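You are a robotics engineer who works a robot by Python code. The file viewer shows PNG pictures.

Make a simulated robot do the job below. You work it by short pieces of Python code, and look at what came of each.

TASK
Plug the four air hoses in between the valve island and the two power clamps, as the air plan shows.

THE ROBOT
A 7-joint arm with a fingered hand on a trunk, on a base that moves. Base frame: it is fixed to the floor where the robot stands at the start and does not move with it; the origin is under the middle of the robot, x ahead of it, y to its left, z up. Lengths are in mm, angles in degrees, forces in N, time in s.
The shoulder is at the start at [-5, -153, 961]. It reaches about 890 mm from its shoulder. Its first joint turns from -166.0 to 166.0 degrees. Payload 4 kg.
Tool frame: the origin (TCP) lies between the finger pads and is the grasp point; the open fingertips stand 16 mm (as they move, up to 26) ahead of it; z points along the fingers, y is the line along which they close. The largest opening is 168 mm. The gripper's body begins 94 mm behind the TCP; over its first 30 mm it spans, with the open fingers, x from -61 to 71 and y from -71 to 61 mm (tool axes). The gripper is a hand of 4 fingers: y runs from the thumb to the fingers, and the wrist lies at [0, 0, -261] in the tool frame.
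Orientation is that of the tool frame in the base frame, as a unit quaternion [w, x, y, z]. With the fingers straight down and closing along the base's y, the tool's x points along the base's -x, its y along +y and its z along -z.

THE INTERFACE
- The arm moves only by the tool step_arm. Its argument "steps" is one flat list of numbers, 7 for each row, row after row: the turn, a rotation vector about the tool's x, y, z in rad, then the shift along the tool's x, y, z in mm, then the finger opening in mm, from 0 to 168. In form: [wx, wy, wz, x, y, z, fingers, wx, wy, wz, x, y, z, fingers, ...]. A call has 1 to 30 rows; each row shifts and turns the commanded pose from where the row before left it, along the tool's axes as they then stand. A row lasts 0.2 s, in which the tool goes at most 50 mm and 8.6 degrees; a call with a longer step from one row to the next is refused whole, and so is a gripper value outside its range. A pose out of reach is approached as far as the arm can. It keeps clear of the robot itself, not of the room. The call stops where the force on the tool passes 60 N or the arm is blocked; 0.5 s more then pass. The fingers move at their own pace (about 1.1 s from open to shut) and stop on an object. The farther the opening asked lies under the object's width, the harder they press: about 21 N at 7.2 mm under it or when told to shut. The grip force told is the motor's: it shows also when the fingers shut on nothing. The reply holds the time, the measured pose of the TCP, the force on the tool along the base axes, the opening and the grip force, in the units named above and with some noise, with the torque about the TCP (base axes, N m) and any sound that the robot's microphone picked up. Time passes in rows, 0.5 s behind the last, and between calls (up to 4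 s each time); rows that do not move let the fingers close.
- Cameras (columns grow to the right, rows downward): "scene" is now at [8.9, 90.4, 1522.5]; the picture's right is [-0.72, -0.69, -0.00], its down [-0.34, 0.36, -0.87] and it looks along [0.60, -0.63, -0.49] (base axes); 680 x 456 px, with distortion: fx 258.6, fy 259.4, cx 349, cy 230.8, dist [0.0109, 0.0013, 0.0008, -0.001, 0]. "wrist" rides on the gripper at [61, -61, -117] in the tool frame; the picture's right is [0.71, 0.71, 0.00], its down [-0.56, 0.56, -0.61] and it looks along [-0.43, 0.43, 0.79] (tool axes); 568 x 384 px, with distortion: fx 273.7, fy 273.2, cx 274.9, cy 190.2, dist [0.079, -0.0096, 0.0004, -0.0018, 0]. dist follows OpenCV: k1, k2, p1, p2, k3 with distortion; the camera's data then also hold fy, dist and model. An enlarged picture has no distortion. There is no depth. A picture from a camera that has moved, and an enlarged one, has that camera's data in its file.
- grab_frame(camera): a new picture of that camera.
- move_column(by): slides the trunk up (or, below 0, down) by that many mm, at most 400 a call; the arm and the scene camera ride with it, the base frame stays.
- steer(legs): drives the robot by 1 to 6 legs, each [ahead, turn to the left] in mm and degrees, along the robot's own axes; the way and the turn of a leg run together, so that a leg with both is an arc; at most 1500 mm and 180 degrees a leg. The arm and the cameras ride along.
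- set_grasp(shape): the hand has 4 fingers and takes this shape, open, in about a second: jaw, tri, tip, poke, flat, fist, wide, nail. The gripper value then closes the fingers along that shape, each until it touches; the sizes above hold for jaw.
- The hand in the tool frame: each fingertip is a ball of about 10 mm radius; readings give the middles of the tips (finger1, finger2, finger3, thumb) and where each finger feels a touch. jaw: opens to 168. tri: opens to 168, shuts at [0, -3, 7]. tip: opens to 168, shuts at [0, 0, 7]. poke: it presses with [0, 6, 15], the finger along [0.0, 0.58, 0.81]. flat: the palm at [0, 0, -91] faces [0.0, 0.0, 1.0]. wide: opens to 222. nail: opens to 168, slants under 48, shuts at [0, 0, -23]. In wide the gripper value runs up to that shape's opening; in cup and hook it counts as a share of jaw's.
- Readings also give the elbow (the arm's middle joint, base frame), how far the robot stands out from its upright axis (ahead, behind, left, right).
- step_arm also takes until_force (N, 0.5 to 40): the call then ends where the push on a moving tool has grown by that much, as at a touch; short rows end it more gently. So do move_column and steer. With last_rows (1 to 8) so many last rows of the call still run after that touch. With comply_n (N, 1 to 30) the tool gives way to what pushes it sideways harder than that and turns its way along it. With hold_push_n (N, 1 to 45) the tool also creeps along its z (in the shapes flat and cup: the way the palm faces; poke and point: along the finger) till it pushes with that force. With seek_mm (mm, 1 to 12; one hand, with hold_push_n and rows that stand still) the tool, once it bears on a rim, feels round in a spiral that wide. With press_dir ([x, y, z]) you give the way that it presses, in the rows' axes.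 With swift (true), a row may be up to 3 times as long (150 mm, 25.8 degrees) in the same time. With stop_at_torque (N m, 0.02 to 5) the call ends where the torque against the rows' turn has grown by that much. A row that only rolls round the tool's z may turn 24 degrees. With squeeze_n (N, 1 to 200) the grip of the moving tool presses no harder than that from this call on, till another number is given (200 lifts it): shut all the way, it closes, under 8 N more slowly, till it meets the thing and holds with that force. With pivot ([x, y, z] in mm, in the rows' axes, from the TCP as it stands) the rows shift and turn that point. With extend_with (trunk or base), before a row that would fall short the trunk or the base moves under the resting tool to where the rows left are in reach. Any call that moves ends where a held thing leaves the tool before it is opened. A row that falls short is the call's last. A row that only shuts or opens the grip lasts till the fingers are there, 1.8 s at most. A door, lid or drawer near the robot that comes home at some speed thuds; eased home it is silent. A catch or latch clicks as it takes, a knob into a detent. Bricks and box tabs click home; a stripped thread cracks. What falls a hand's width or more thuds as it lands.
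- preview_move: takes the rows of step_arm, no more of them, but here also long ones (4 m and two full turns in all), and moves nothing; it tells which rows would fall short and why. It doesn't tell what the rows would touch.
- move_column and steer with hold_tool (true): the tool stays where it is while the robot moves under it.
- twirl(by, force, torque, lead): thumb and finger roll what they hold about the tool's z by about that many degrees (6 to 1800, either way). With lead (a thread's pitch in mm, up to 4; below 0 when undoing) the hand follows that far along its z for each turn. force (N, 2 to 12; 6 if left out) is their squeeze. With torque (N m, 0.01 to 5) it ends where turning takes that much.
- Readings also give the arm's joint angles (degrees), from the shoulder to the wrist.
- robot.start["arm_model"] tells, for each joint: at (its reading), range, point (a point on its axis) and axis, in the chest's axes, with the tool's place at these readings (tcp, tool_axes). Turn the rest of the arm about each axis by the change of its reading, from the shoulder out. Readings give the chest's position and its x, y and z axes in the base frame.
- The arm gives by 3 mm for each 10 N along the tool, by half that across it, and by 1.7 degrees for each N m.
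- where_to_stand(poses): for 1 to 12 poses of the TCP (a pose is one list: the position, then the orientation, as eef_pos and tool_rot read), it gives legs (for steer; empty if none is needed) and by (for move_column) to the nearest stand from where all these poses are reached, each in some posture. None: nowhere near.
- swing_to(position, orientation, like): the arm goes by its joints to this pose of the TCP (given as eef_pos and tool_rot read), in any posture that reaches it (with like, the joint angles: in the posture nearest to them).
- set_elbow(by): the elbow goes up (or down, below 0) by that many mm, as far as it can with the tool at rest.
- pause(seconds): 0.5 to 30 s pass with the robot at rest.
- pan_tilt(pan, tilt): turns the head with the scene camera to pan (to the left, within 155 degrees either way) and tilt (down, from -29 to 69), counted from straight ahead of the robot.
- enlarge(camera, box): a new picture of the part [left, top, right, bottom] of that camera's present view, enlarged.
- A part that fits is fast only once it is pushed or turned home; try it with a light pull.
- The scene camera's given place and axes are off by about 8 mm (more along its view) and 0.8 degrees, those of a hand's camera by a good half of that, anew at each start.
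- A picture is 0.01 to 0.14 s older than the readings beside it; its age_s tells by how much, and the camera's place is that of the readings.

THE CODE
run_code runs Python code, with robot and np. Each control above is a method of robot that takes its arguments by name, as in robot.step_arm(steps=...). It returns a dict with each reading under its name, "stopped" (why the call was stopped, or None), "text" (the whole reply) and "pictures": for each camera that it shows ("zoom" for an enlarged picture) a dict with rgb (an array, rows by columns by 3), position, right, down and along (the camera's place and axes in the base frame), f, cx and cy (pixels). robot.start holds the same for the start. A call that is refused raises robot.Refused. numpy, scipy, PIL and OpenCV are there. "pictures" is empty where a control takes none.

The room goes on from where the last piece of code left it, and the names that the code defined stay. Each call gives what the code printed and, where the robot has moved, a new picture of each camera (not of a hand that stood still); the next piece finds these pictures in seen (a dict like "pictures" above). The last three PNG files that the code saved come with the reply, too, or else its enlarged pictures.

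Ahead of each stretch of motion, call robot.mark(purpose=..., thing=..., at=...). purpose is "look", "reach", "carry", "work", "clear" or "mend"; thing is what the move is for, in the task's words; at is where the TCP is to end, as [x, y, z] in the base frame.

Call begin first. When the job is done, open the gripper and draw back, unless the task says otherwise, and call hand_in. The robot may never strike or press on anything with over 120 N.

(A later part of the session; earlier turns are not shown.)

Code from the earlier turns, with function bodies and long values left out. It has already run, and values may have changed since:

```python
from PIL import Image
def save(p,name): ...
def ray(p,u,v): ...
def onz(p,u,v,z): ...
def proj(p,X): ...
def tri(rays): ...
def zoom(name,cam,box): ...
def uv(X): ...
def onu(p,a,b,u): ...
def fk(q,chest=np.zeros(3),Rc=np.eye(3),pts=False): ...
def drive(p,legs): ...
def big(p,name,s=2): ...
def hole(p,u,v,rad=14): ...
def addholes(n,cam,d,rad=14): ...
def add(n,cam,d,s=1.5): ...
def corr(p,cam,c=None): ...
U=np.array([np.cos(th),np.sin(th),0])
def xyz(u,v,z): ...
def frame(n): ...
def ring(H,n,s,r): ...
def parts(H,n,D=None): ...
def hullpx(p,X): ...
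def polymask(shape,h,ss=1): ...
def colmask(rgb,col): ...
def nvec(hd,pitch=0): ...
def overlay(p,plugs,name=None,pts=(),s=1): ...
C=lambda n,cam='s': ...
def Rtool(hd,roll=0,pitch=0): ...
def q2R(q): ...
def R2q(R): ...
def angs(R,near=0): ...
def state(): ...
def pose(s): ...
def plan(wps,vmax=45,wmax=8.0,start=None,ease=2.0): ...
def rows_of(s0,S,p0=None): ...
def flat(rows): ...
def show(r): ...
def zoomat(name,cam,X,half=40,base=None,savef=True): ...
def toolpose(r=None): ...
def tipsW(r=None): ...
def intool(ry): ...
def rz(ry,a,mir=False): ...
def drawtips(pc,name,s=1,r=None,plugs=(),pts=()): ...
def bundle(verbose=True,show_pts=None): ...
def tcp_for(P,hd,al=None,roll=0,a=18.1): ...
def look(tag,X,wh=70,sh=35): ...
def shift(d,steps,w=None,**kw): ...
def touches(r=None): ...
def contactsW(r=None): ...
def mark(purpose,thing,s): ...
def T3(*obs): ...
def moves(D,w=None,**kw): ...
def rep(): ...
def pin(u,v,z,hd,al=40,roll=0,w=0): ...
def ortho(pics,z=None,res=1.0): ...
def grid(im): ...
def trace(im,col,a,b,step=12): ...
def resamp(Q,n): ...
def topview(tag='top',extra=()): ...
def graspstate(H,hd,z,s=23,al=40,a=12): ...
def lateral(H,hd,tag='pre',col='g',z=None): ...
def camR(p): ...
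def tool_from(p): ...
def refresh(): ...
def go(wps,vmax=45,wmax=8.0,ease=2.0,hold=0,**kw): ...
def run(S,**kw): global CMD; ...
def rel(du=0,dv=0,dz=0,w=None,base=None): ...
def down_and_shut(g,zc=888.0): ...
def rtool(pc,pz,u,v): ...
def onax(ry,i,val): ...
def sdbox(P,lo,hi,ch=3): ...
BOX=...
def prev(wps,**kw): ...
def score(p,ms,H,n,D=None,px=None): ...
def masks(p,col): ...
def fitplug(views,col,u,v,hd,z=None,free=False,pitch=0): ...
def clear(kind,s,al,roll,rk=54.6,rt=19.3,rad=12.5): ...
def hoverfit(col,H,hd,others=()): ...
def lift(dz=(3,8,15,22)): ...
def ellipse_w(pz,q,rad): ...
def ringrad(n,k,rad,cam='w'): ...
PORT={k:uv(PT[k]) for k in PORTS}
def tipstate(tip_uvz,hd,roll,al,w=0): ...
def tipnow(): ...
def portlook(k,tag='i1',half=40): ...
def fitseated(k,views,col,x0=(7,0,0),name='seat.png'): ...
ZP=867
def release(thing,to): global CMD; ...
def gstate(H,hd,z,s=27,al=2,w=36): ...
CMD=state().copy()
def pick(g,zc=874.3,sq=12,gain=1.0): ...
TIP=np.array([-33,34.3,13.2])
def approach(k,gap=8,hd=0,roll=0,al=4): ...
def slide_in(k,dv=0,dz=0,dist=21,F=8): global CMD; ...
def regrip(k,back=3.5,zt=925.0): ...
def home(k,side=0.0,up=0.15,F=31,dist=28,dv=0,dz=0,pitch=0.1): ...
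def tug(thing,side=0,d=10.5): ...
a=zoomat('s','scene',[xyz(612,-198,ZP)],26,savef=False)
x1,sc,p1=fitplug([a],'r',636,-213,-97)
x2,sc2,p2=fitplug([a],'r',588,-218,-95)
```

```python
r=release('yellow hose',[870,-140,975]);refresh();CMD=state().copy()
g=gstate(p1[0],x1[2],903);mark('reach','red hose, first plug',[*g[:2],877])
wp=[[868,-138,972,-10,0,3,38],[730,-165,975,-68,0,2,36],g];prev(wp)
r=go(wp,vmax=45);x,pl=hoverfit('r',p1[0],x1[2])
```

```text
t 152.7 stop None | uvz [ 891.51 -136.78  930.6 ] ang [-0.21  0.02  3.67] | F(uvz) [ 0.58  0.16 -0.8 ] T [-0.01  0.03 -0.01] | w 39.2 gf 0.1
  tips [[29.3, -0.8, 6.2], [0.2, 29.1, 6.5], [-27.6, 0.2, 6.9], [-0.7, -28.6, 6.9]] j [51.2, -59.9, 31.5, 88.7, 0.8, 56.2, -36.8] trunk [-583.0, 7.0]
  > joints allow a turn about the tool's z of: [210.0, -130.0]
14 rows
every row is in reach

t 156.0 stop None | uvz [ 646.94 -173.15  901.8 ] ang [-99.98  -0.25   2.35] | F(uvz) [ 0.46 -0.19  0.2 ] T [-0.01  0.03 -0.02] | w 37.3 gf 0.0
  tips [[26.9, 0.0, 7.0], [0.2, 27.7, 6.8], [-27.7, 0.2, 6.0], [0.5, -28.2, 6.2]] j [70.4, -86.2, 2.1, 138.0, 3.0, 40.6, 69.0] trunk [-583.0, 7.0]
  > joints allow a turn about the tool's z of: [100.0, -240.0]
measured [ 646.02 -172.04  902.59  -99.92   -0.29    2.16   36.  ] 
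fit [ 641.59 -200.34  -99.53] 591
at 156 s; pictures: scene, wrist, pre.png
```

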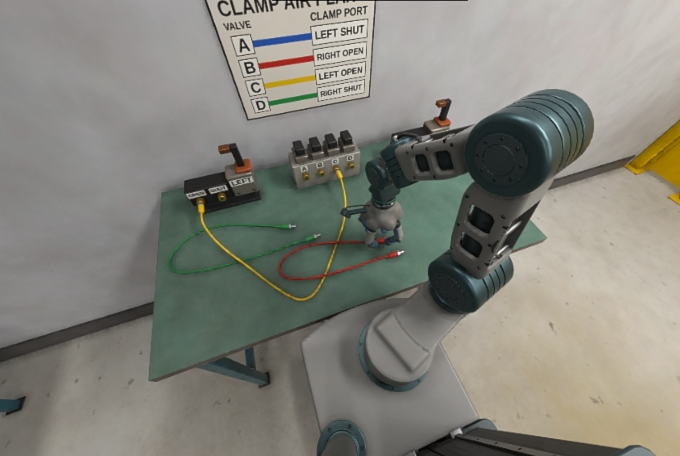

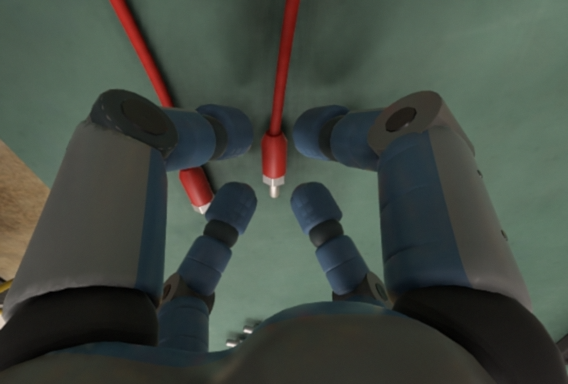

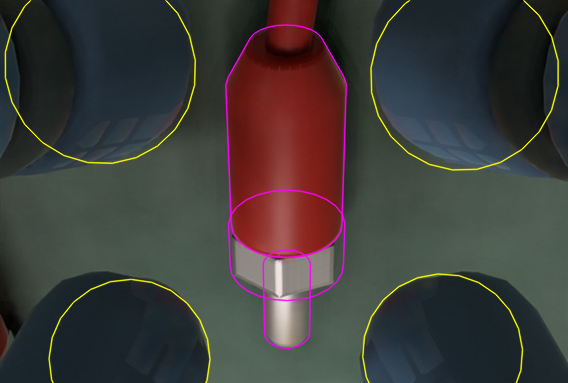

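```python
import inspect
r=pick(gstate(pl[0],x[2],876))
```

```text
t 158.9 stop None | uvz [ 648.28 -173.1   877.5 ] ang [-99.4   -0.45   2.06] | F(uvz) [0.57 2.12 6.4 ] T [ 0.1  -0.02  0.02] | w 18.0 gf 11.7
  tips [[13.8, 0.1, 5.7], [-0.8, 18.6, 6.2], [-21.6, -0.1, 5.7], [-0.5, -16.5, 5.9]] j [71.8, -87.2, 7.1, 138.0, 2.4, 35.3, 68.5] trunk [-583.0, 7.0]
  > mean force: [-0.01, 2.85, 9.34]
  > touch: [[8.4, -2.9, 9.8], [-5.3, 13.9, 7.5], [-15.9, 3.8, 8.0], [3.0, -10.7, 9.5]]
  > joints allow a turn about the tool's z of: [100.0, -240.0]
  tipsW [array([ 659.57, -165.36,  871.53]), array([ 658.47, -188.9 ,  871.9 ]), array([ 630.67, -185.79,  872.23]), array([ 638.27, -160.2 ,  871.1 ])]
  touchW [array([ 653.44, -166.21,  867.45]), array([ 652.07, -187.75,  870.54]), array([ 637.58, -185.73,  869.94]), array([ 644.5 , -163.01,  867.62])]
at 159 s; pictures: scene, wrist, p1.png
```

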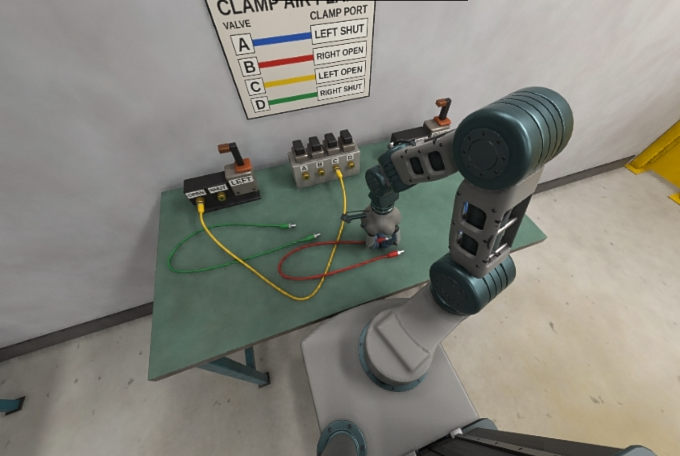

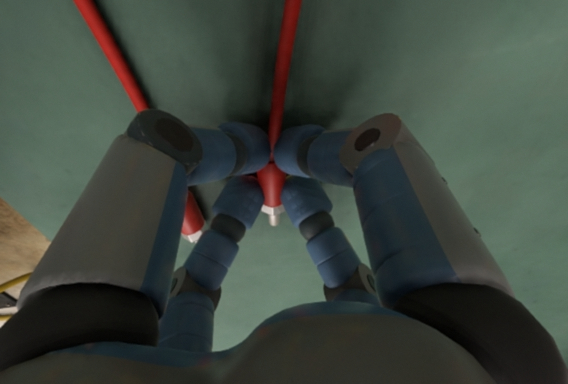

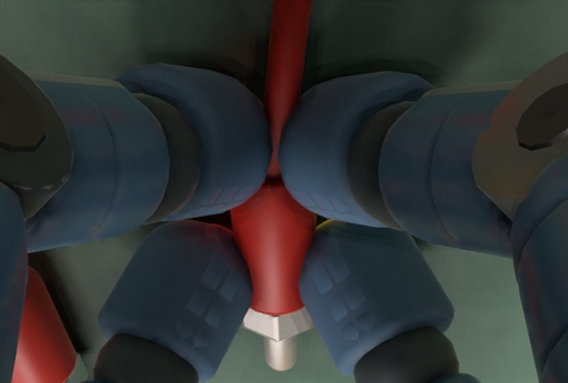

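```python
mark('carry','red hose, first plug to valve port B',[880,-81,931])
r=lift((4,10,18,25))
print(TIP)
```

```text
t 160.2 stop None | uvz [ 646.52 -175.43  900.7 ] ang [-99.51  -0.4    2.38] | F(uvz) [ 0.55  0.25 -0.4 ] T [0.02 0.01 0.  ] | w 17.1 gf 8.7
  tips [[13.8, 0.1, 5.7], [-0.8, 18.6, 6.2], [-21.6, -0.1, 5.7], [-0.5, -16.5, 5.9]] j [71.7, -87.2, 2.7, 137.1, 2.9, 40.7, 68.2] trunk [-583.0, 7.0]
  > touch: [[6.7, -2.7, 7.6], [-5.2, 14.4, 7.9], [-16.4, 5.0, 7.5], [-0.6, -8.0, 7.8]]
  > joints allow a turn about the tool's z of: [100.0, -240.0]
  tipsW [array([ 657.82, -167.75,  894.67]), array([ 656.67, -191.29,  895.16]), array([ 628.88, -188.12,  895.53]), array([ 636.54, -162.55,  894.25])]
  touchW [array([ 650.41, -169.67,  892.85]), array([ 650.65, -190.5 ,  893.43]), array([ 636.07, -189.33,  893.78]), array([ 641.39, -169.6 ,  892.65])]
[-33.   34.3  13.2]
at 160 s; pictures: scene, wrist, p2.png
```

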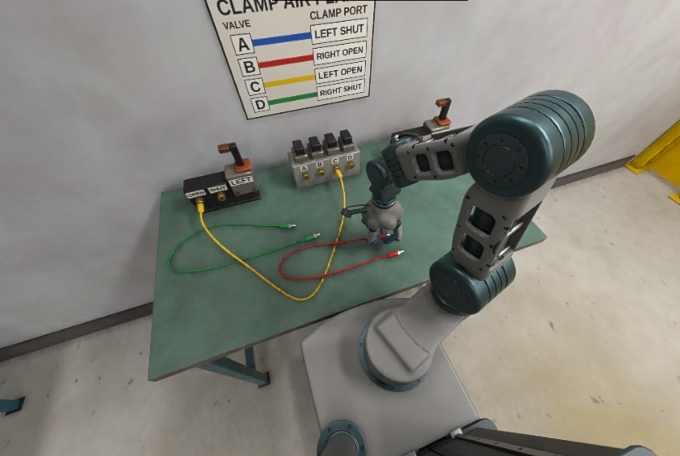

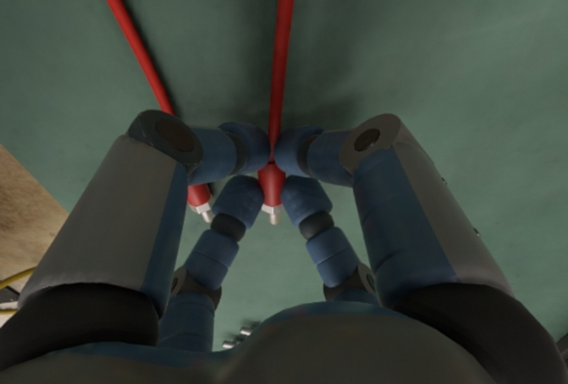

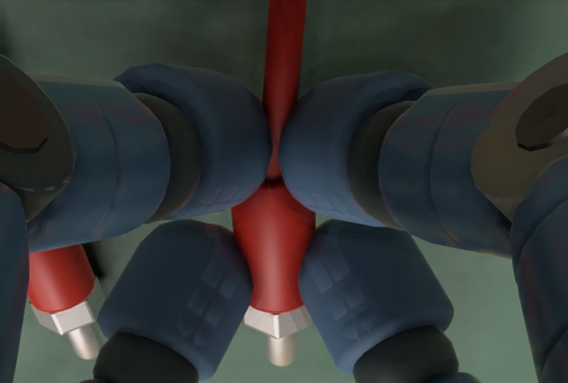

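```python
t=tipnow();a=zoomat('i1','wrist',[xyz(*t)],40,savef=False)
im=overlay(a,[],None,pts=[xyz(*t)],s=2);Image.fromarray(im).save('i1.png')
print(t,state(),CMD)
topview()
```

```text
[ 639.91 -220.76  888.47] [ 646.77 -173.17  899.81  -99.38   -0.3     2.23    0.  ] [ 645.66 -176.71  899.5   -99.53    0.      2.      0.  ]
at 160 s; pictures: i1.png, top.png
```

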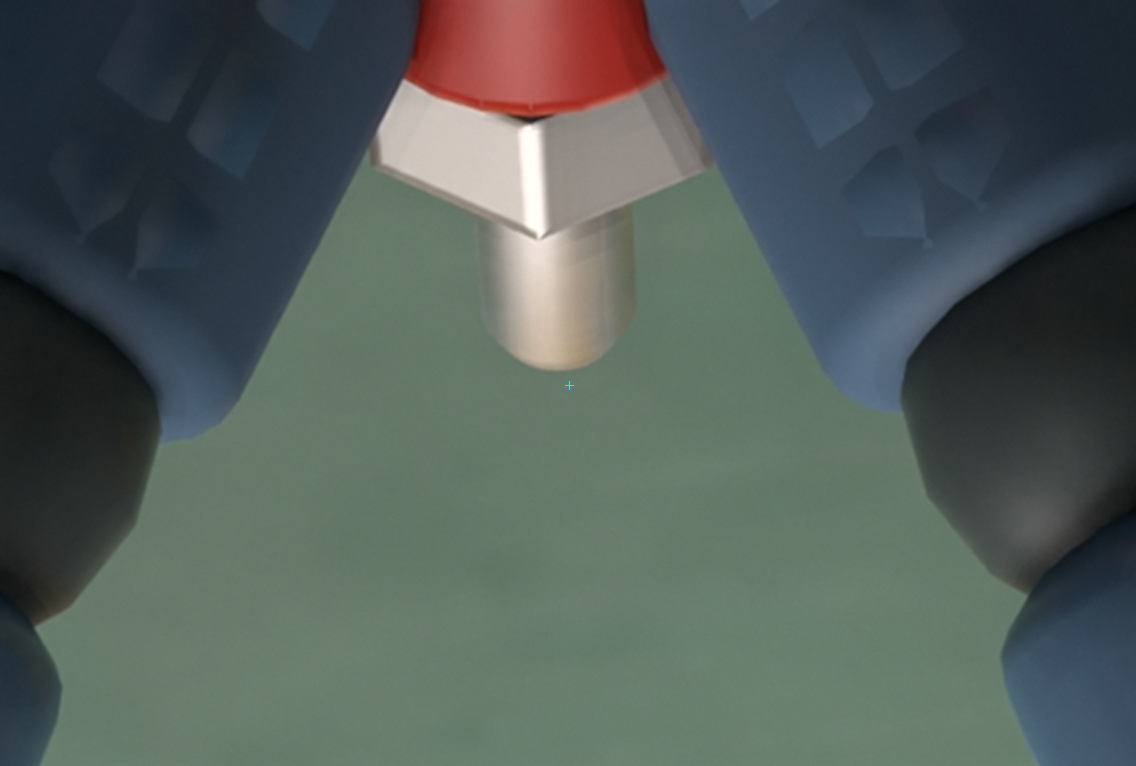

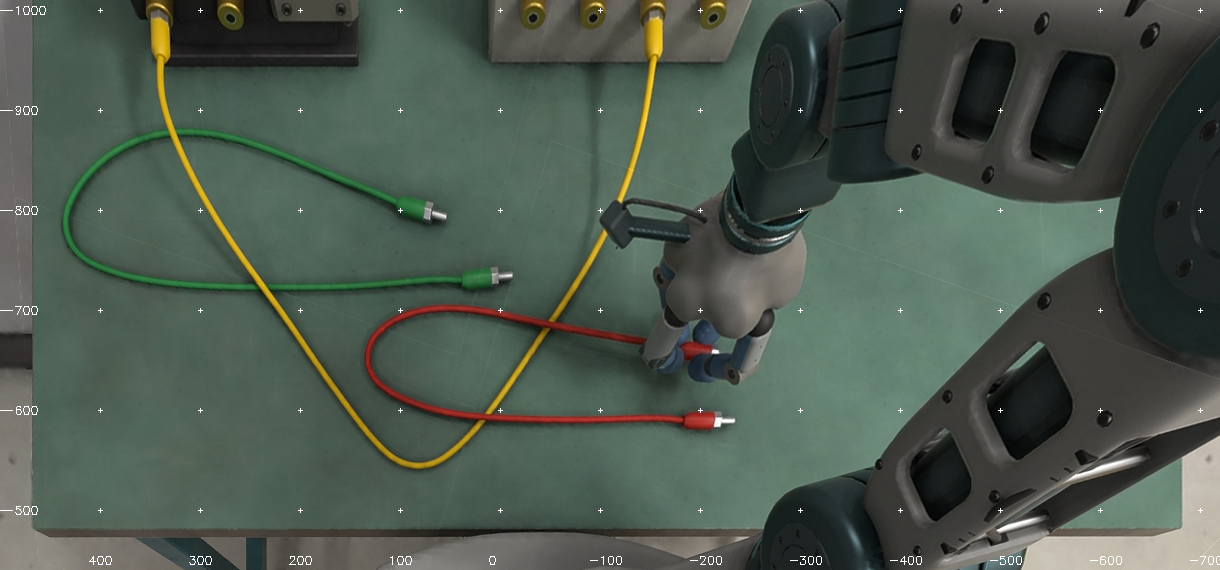

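```python
import types
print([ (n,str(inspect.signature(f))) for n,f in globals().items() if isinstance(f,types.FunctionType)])
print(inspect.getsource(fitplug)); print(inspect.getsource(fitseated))
b=zoomat('i2','scene',[xyz(*t)],16,savef=False)
im=overlay(b,[],None,pts=[xyz(*t)],s=1);Image.fromarray(im).save('i2.png')
```

```text
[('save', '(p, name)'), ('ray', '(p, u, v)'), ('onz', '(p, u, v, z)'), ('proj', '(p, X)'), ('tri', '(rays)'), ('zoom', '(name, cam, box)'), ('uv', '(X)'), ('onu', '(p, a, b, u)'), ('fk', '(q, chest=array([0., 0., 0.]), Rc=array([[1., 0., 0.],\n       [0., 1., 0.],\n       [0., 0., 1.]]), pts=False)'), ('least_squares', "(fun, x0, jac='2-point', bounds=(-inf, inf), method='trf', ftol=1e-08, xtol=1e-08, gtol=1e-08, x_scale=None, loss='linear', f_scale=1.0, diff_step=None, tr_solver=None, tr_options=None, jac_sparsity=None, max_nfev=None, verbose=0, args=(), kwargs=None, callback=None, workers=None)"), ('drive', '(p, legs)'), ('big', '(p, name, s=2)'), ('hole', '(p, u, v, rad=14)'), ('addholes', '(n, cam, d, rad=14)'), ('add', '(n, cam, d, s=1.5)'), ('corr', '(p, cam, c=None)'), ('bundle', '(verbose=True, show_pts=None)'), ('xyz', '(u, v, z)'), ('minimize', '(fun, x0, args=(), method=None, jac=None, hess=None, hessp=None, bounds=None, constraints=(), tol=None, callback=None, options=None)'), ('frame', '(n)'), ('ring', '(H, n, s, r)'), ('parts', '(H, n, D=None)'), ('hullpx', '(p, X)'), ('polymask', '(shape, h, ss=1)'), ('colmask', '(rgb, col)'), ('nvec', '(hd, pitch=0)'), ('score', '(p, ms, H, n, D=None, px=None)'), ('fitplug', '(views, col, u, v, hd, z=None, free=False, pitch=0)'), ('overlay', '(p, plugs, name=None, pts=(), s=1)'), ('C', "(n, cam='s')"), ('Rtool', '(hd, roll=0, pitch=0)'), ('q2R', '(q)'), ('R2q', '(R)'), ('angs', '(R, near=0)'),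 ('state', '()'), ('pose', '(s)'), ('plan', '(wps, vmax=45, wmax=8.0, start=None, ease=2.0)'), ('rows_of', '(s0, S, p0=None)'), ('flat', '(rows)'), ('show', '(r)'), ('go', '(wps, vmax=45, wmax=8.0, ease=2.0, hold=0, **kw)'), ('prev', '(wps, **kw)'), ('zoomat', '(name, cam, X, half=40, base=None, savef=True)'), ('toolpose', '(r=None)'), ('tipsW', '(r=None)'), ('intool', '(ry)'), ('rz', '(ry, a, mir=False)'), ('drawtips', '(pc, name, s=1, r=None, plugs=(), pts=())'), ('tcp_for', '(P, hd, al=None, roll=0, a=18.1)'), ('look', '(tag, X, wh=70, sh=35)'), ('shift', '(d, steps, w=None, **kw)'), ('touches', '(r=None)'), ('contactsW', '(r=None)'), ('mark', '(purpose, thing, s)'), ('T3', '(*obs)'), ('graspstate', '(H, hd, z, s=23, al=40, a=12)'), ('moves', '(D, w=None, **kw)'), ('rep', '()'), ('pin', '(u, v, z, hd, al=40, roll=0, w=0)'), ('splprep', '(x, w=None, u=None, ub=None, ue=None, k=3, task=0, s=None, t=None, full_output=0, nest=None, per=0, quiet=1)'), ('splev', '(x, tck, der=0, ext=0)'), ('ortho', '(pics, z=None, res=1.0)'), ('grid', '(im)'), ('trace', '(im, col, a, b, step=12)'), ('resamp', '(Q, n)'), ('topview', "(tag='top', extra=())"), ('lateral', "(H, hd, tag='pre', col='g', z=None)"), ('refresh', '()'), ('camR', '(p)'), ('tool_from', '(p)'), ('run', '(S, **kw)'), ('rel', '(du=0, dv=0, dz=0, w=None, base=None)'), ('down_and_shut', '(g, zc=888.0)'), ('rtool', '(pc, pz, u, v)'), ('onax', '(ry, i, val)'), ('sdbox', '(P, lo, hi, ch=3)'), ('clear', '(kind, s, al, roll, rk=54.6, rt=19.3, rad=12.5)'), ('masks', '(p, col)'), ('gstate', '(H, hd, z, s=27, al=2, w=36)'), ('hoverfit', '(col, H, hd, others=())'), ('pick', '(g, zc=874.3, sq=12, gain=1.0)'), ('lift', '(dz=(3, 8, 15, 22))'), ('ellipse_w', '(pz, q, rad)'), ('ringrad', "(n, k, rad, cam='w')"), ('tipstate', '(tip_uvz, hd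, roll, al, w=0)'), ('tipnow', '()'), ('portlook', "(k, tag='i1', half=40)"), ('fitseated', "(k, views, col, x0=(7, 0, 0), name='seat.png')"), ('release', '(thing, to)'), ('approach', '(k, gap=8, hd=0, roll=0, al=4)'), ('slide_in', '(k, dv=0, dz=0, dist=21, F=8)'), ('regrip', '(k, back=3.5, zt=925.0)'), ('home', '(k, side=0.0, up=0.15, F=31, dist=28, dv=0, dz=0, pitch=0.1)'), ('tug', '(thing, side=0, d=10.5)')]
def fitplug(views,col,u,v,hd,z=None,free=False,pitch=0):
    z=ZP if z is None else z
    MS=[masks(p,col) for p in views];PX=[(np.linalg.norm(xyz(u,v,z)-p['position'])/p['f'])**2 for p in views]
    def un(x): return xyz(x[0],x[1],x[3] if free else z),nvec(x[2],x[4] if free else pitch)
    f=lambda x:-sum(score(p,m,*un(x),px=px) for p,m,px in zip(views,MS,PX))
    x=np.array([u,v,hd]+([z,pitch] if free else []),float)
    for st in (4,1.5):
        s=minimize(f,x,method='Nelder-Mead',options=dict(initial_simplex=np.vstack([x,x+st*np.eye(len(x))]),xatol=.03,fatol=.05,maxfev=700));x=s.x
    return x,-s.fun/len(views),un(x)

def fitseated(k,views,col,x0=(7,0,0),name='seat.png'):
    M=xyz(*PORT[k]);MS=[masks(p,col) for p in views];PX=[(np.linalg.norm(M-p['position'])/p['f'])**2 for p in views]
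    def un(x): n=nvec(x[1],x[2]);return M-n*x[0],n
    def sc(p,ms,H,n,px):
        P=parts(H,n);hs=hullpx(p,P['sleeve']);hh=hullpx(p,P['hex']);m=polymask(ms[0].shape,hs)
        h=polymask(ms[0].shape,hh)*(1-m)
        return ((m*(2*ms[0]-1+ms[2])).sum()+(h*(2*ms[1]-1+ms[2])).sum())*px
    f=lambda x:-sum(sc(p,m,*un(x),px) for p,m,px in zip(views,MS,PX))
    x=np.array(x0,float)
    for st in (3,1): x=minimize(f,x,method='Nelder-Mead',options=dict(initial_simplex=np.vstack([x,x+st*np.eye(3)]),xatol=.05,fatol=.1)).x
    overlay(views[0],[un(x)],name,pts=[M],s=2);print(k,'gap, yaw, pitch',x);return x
at 160 s; pictures: i2.png
```

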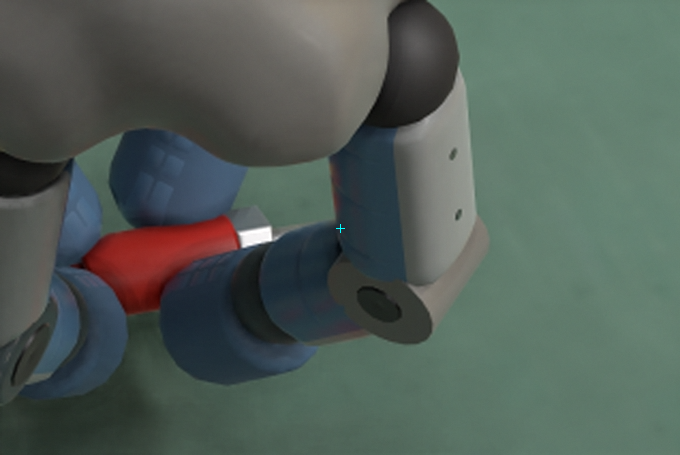

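```python
p,R=toolpose()
def tip_from(a,px,py,zt):
    p,R=tool_from(a) if False else toolpose()
    o,d=ray(a,px,py)
    o=R.T@(np.array(o)-p);d=R.T@np.array(d)
    return o+d*(zt-o[2])/d[2]
for zt in (11,12.3,13.2): 
    q=tip_from(a,557/2,325/2,zt);print(q,np.hypot(*q[:2]))
print(tip_from(a,569/2,385/2,13.2))
```

```text
[-29.12  29.67  11.  ] 41.56995614464507
[-30.02  30.58  12.3 ] 42.85179813844456
[-30.64  31.21  13.2 ] 43.739227249593355
[-32.99  34.37  13.2 ]
at 160 s; pictures: none, as the robot has not moved
```

```python
TIP=np.array([-30.3,30.8,12.5])
print([clear(k,s,4,0) for k in BOX for s in (28.6,32,35)],list(BOX))
refresh();off=(state()-CMD)[:3];print(off)
g=approach('B',gap=9,hd=0,roll=0,al=4)
W=[[690,-215,940,-75,0,3,0],[775,-200,966,-38,0,4,0],[838,-115,962,-8,0,4,0],[862,-82,940,0,0,4,0],g]
prev(W,vmax=30,wmax=7)
mark('carry','red hose, first plug to valve port B',g)
r=go(W,vmax=30,wmax=7,hold=2)
a,t=portlook('B')
```

```text
[array([ 3.1, -3.7]), array([ 6.1, -0.3]), array([8.9, 2.7]), array([4.8, 3.1]), array([7.8, 6.1]), array([10.6,  8.9]), array([8.7, 8.7]), array([11.8, 11.8]), array([14.6, 14.6])] ['SHUT', 'OPEN', 'ISL']
[1.11 3.53 0.3 ]
17 rows
every row is in reach

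t 164.2 stop None | uvz [879.48 -76.84 928.2 ] ang [0.05 0.26 4.08] | F(uvz) [ 0.73 -0.01  0.2 ] T [0. 0. 0.] | w 17.1 gf 8.2
  tips [[13.0, -0.4, 5.8], [-0.5, 18.1, 5.8], [-21.6, -0.1, 5.7], [-0.5, -16.5, 5.9]] j [50.6, -67.8, 31.4, 89.2, 2.6, 55.5, -30.0] trunk [-583.0, 7.0]
  > mean force: [-0.01, -0.25, -0.31]
  > touch: [[6.0, -2.0, 8.7], [-4.9, 13.8, 7.6], [-16.2, 4.6, 8.5], [0.5, -7.4, 8.5]]
  > joints allow a turn about the tool's z of: [200.0, -140.0]
state [879.21 -79.3  928.3    0.08   0.26   3.91   0.  ] cmd [880.08 -80.97 928.06   0.     0.     4.     0.  ] 
tip [923.17 -78.95 918.78] port-tip [ 9.88 -1.67 -0.18]
at 164 s; pictures: scene, wrist, i1.png
```

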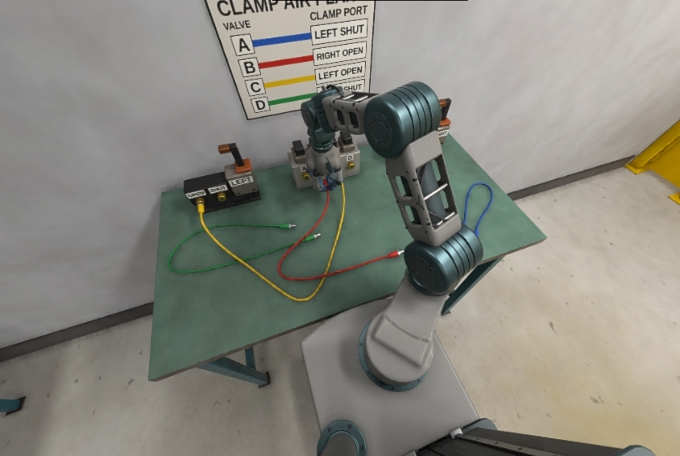

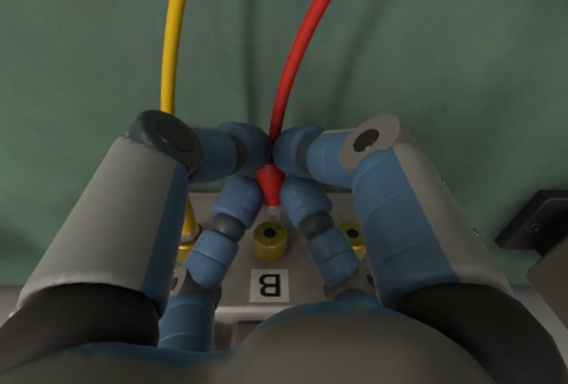

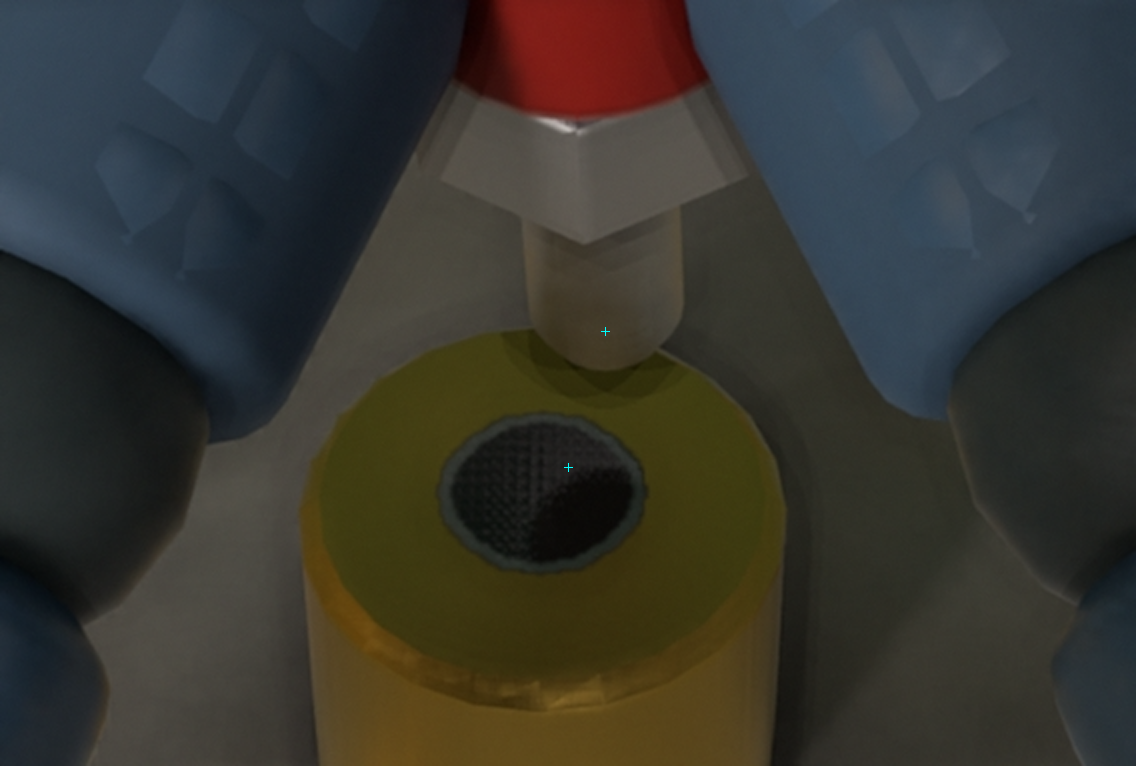

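```python
mark('work','red hose plug into valve port B',[900,-81,928])
r=run([rel(du=2.5,dv=-1.5,dz=.4),rel(du=5,dv=-2.4,dz=.7),rel(du=6.5,dv=-2.4,dz=.7)])
a,t=portlook('B')
```

```text
t 165.2 stop None | uvz [887.53 -81.72 929.6 ] ang [0.05 0.26 4.08] | F(uvz) [-0.22 -1.1   0.3 ] T [ 0.02 -0.03 -0.06] | w 17.1 gf 7.9
  tips [[13.0, -0.4, 5.8], [-0.5, 18.1, 5.8], [-21.6, -0.1, 5.7], [-0.5, -16.5, 5.9]] j [50.1, -66.4, 32.1, 87.8, 2.6, 56.3, -30.8] trunk [-583.0, 7.0]
  > touch: [[6.7, -1.7, 8.3], [-4.7, 13.5, 9.2], [-15.4, 3.8, 8.2], [-0.5, -7.9, 7.9]]
  > joints allow a turn about the tool's z of: [200.0, -140.0]
state [885.46 -81.9  929.68   0.04   0.42   3.83   0.  ] cmd [886.58 -83.37 928.76   0.     0.     4.     0.  ] 
tip [929.4  -81.61 920.09] port-tip [ 3.65  1.   -1.49]
at 165 s; pictures: scene, wrist, i1.png
```

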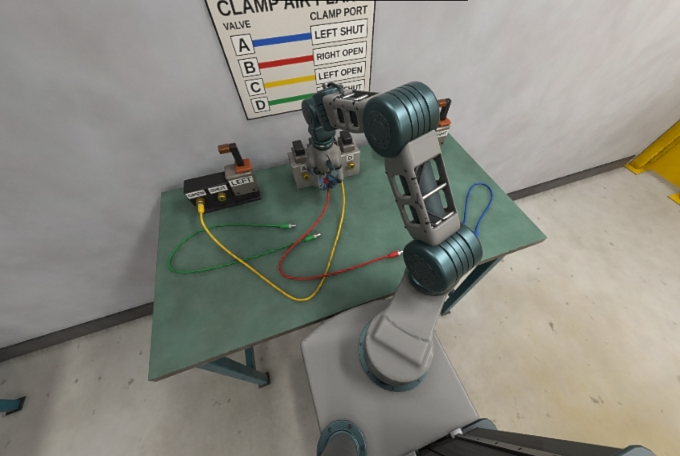

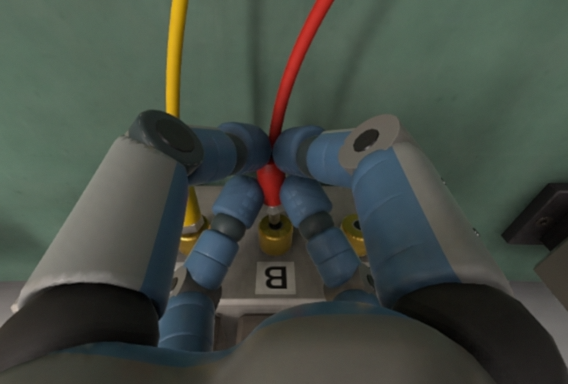

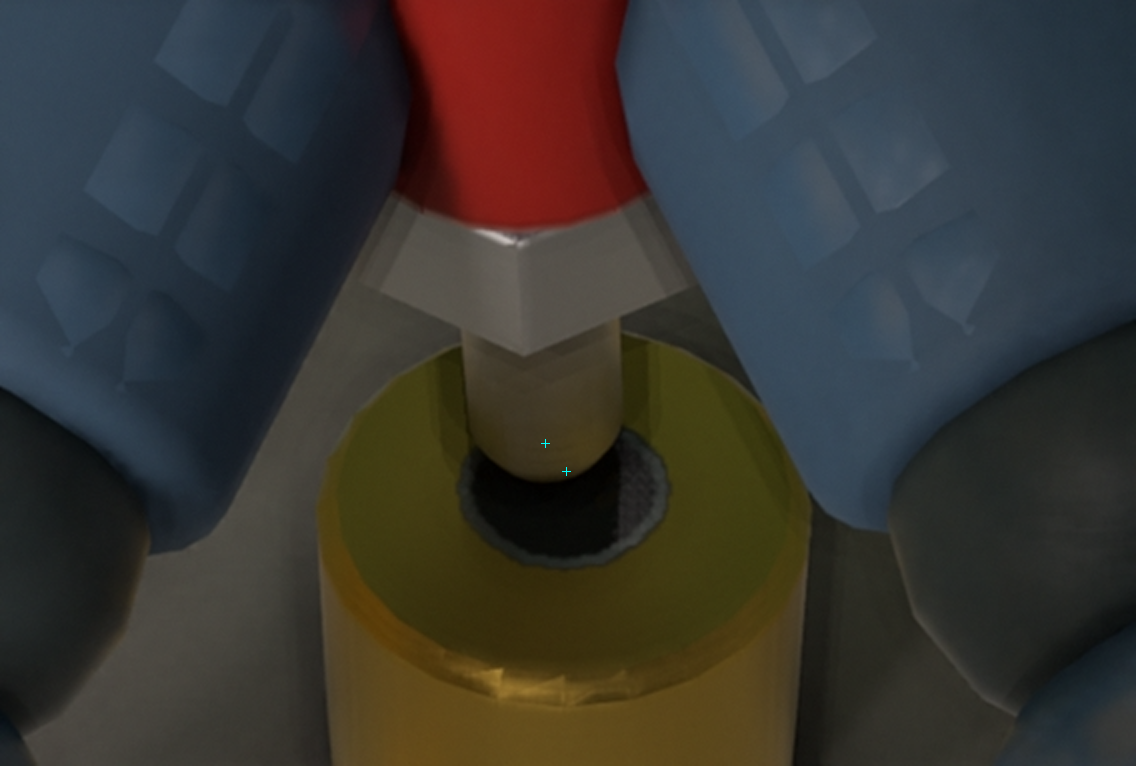

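```python
a,t=slide_in('B',dv=0.8,dz=-0.6,dist=24,F=13)
```

```text
t 166.8 stop stopped in row 6: the force on the tool changed by as much as was asked; the commanded pose now lies on the row's line, as far along as the tool got | uvz [887.88 -78.41 929.4 ] ang [0.05 0.45 3.44] | F(uvz) [-5.64 -0.59  1.7 ] T [-0.02  0.01 -0.09] | w 17.4 gf 11.8
  tips [[13.0, -0.4, 5.8], [-0.5, 18.1, 5.8], [-19.9, 0.0, 6.3], [0.0, -14.7, 6.4]] j [49.2, -65.4, 32.7, 87.0, 2.6, 57.2, -30.8] trunk [-582.0, 8.0]
  > touch: [[7.7, -1.3, 8.6], [-5.4, 12.7, 7.8], [-16.5, 3.1, 7.4], [0.4, -8.0, 7.0]]
  > joints allow a turn about the tool's z of: [200.0, -140.0]
  > stopped in row 6: the force on the tool changed by as much as was asked; the commanded pose now lies on the row's line, as far along as the tool got
  tipsW [array([878.77, -69.55, 922.97]), array([901.35, -66.  , 924.3 ]), array([902.31, -92.52, 924.07]), array([877.9 , -88.86, 922.47])]
  touchW [array([882.04, -73.96, 920.4 ]), array([901.12, -73.3 , 922.34]), array([902.17, -87.93, 922.92]), array([882.38, -83.84, 922.1 ])]
state [886.27 -80.99 927.75   0.05   0.44   3.26   0.  ] cmd [887.88 -78.41 929.4    0.05   0.45   3.44   0.  ] 
tip [930.11 -80.7  917.73] port-tip [2.94 0.09 0.87]
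at 167 s; pictures: scene, wrist, i1.png
```

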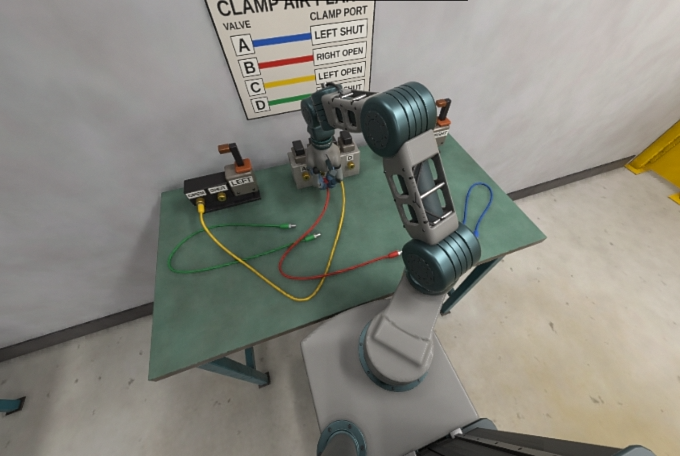

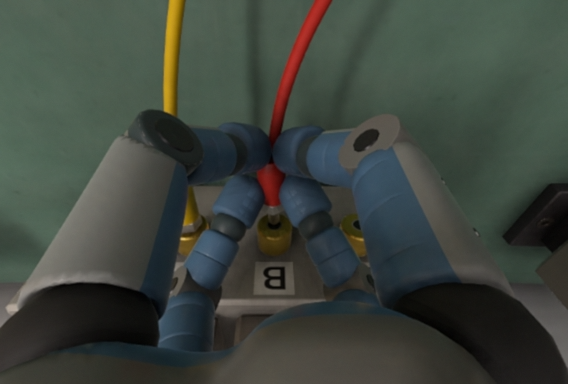

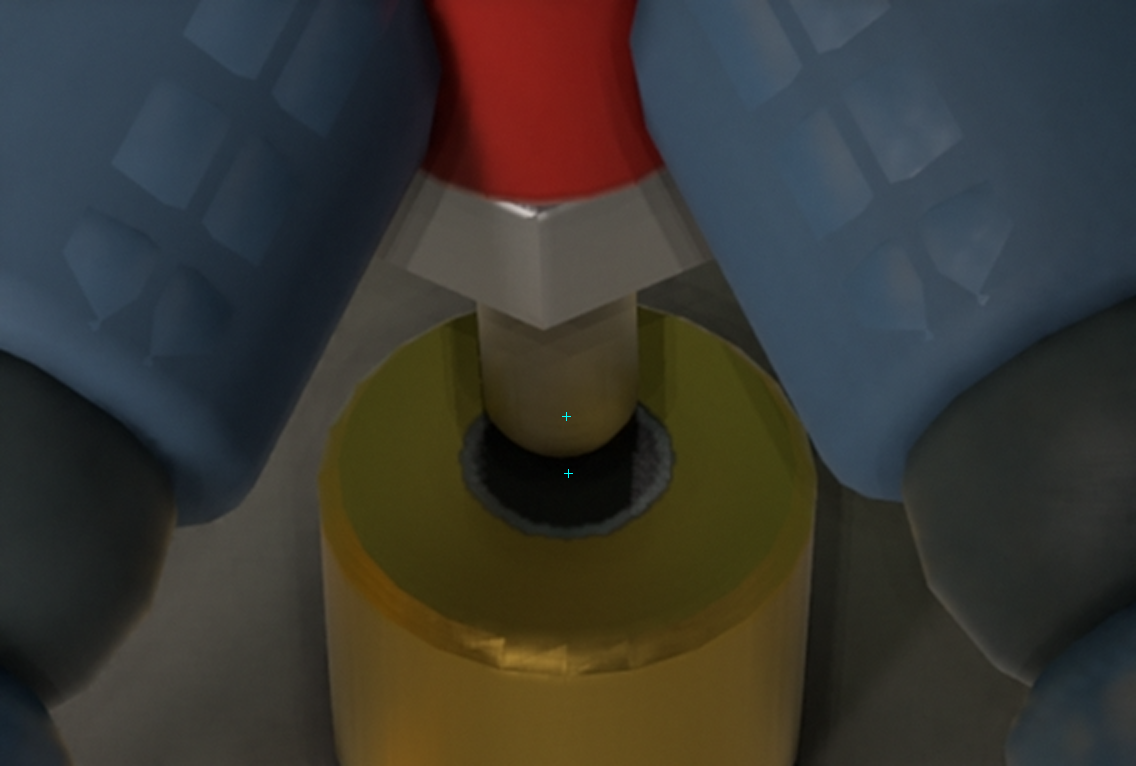

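```python
TIP=np.array([-32.5,33.0,15.4])
r=run([rel(du=-2.5,dz=1.2,dv=.2),rel(du=-2.5,dz=2.8,dv=.3),rel(du=-2.5,dz=2.8,dv=.3)])
a,t=portlook('B')
```

```text
t 167.7 stop None | uvz [886.27 -80.5  930.  ] ang [0.05 0.15 4.11] | F(uvz) [-0.09 -0.44 -0.2 ] T [-0.    0.01  0.  ] | w 16.6 gf 8.5
  tips [[13.0, -0.4, 5.8], [-0.5, 18.1, 5.8], [-20.9, -0.2, 6.9], [0.3, -15.8, 6.0]] j [49.9, -66.2, 31.7, 87.9, 2.3, 56.4, -30.5] trunk [-582.0, 8.0]
  > touch: [[5.6, -2.5, 8.3], [-5.9, 13.5, 7.5], [-16.0, 4.2, 7.5], [-0.5, -8.2, 7.5]]
  > joints allow a turn about the tool's z of: [200.0, -140.0]
state [886.01 -80.83 930.92   0.04   0.15   3.93   0.  ] cmd [885.38 -78.11 932.2    0.05   0.45   3.44   0.  ] 
tip [933.27 -80.48 918.72] port-tip [-0.22 -0.13 -0.12]
at 168 s; pictures: scene, wrist, i1.png
```

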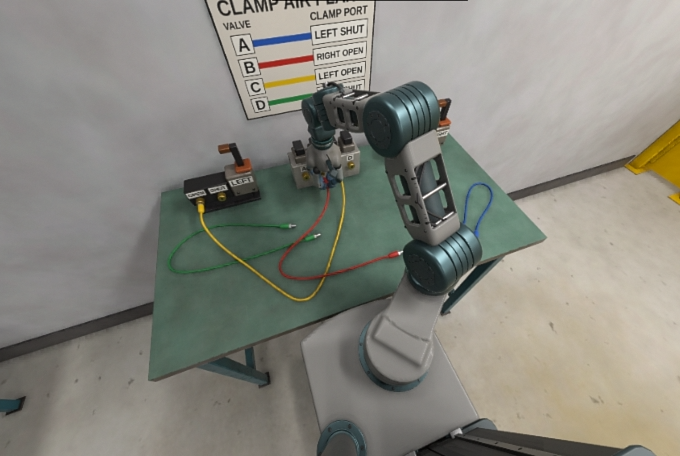

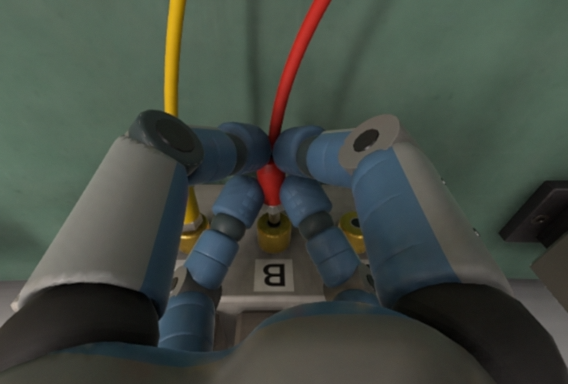

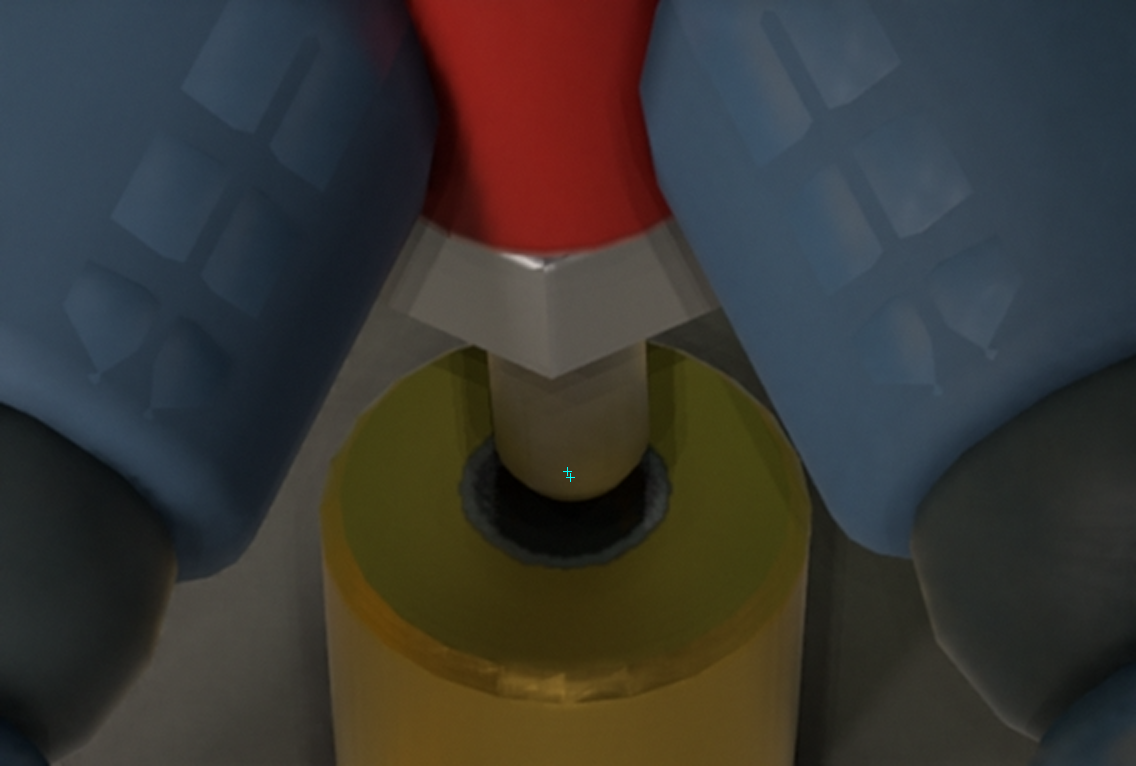

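```python
r=run([rel(dz=1.3,dv=-.1)]+[rel(du=d,dz=1.3,dv=-.1) for d in np.arange(1.5,20,1.5)],until_force=8);rep()
a,t=portlook('B')
```

```text
t 170.5 stop stopped in row 11: the force on the tool changed by as much as was asked; the commanded pose now lies on the row's line, as far along as the tool got | uvz [896.83 -80.86 933.3 ] ang [-0.05  0.17  3.75] | F(uvz) [-2.69 -1.55  0.2 ] T [ 0.01 -0.02 -0.07] | w 17.0 gf 12.1
  tips [[13.0, -0.4, 5.8], [-0.5, 18.1, 5.8], [-20.4, 0.6, 6.6], [0.4, -14.2, 6.0]] j [48.2, -63.8, 33.1, 85.3, 2.3, 58.0, -31.2] trunk [-582.0, 8.0]
  > touch: [[6.4, -1.5, 8.3], [-4.8, 13.1, 8.2], [-14.8, 4.2, 6.7], [-0.1, -7.2, 7.1]]
  > joints allow a turn about the tool's z of: [200.0, -140.0]
  > stopped in row 11: the force on the tool changed by as much as was asked; the commanded pose now lies on the row's line, as far along as the tool got
  tipsW [array([887.76, -71.96, 926.87]), array([910.35, -68.45, 928.34]), array([912.06, -94.9 , 927.73]), array([886.91, -90.63, 926.67])]
  touchW [array([891.8 , -77.42, 924.64]), array([910.  , -75.03, 925.93]), array([910.67, -88.39, 927.52]), array([892.28, -86.04, 925.9 ])]
state [895.79 -80.14 932.4    0.08   0.18   3.67   0.  ] cmd [896.83 -80.86 933.3   -0.05   0.17   3.75   0.  ] 
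tip [942.99 -79.77 920.  ] port-tip [-9.94 -0.84 -1.4 ]
at 170 s; pictures: scene, wrist, i1.png
```

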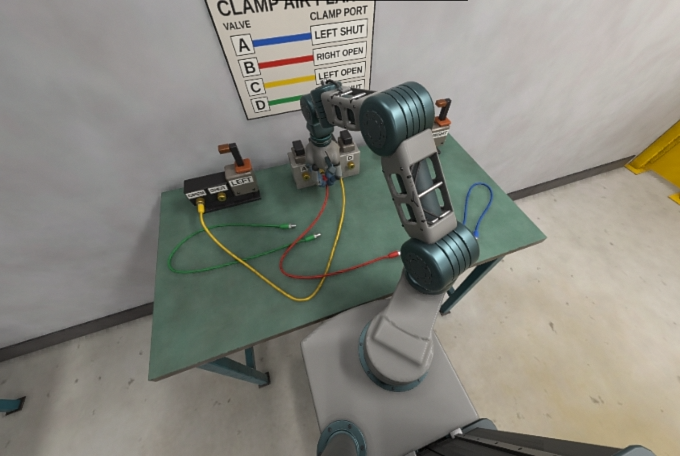

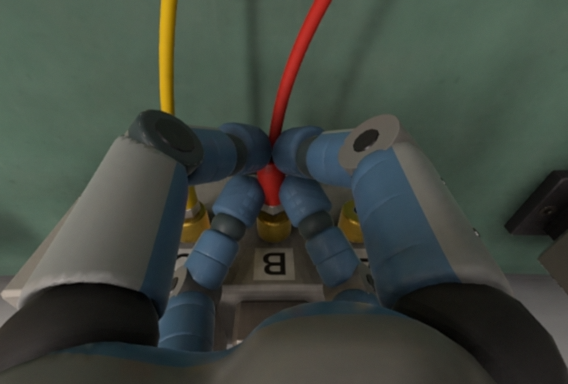

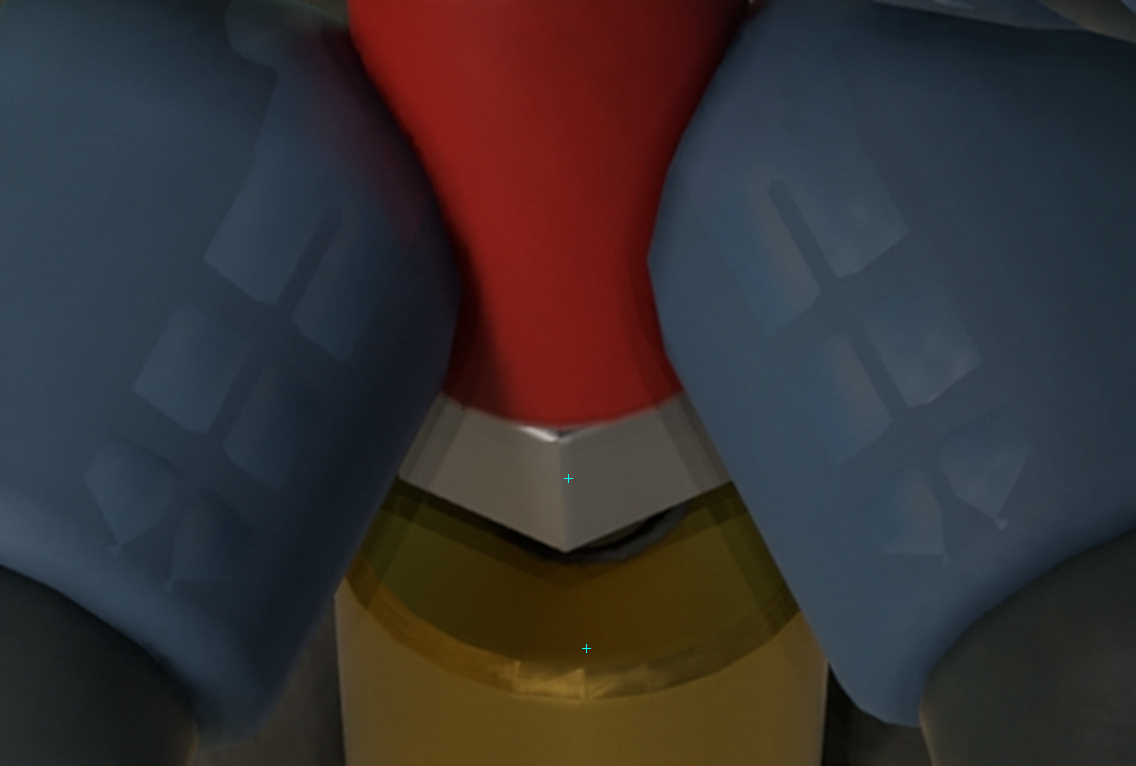

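```python
zoomat('pre','wrist',[xyz(*PORT['B'])-U*14],55,savef=False)
xs=fitseated('B',[C('pre','w')],'r')
refresh();print(state())
r=regrip('B',back=2.5,zt=925.3)
```

```text
B gap, yaw, pitch [ 7.13  1.2  -8.25]
[895.79 -80.14 932.4    0.08   0.18   3.67   0.  ]
t 173.2 stop None | uvz [893.38 -80.76 925.1 ] ang [-0.2   0.36  4.05] | F(uvz) [-3.05 -0.2   0.2 ] T [-0.03  0.06 -0.04] | w 11.7 gf 20.9
  tips [[13.2, 0.9, 7.1], [0.1, 19.9, 5.9], [-19.9, -0.2, 5.5], [0.5, -11.5, 7.1]] j [48.6, -64.6, 33.4, 86.7, 2.8, 56.2, -31.0] trunk [-582.0, 8.0]
  > mean force: [-1.48, 0.45, 0.56]
  > touch: [[4.9, 0.0, 6.1], [-3.4, 14.7, 4.7], [-15.3, 3.4, 5.8], [-1.2, -6.4, 5.8]]
  > joints allow a turn about the tool's z of: [200.0, -140.0]
  tipsW [array([885.25, -70.8 , 917.34]), array([907.82, -66.7 , 920.12]), array([907.61, -95.06, 920.69]), array([885.39, -88.55, 917.47])]
  touchW [array([890.37, -77.32, 918.75]), array([906.51, -72.84, 921.27]), array([906.95, -89.26, 920.3 ]), array([890.1 , -86.16, 919.09])]
[892.68 -81.29 924.4   -0.1    0.49   3.91   0.  ]
at 173 s; pictures: scene, wrist, seat.png, p1.png
```

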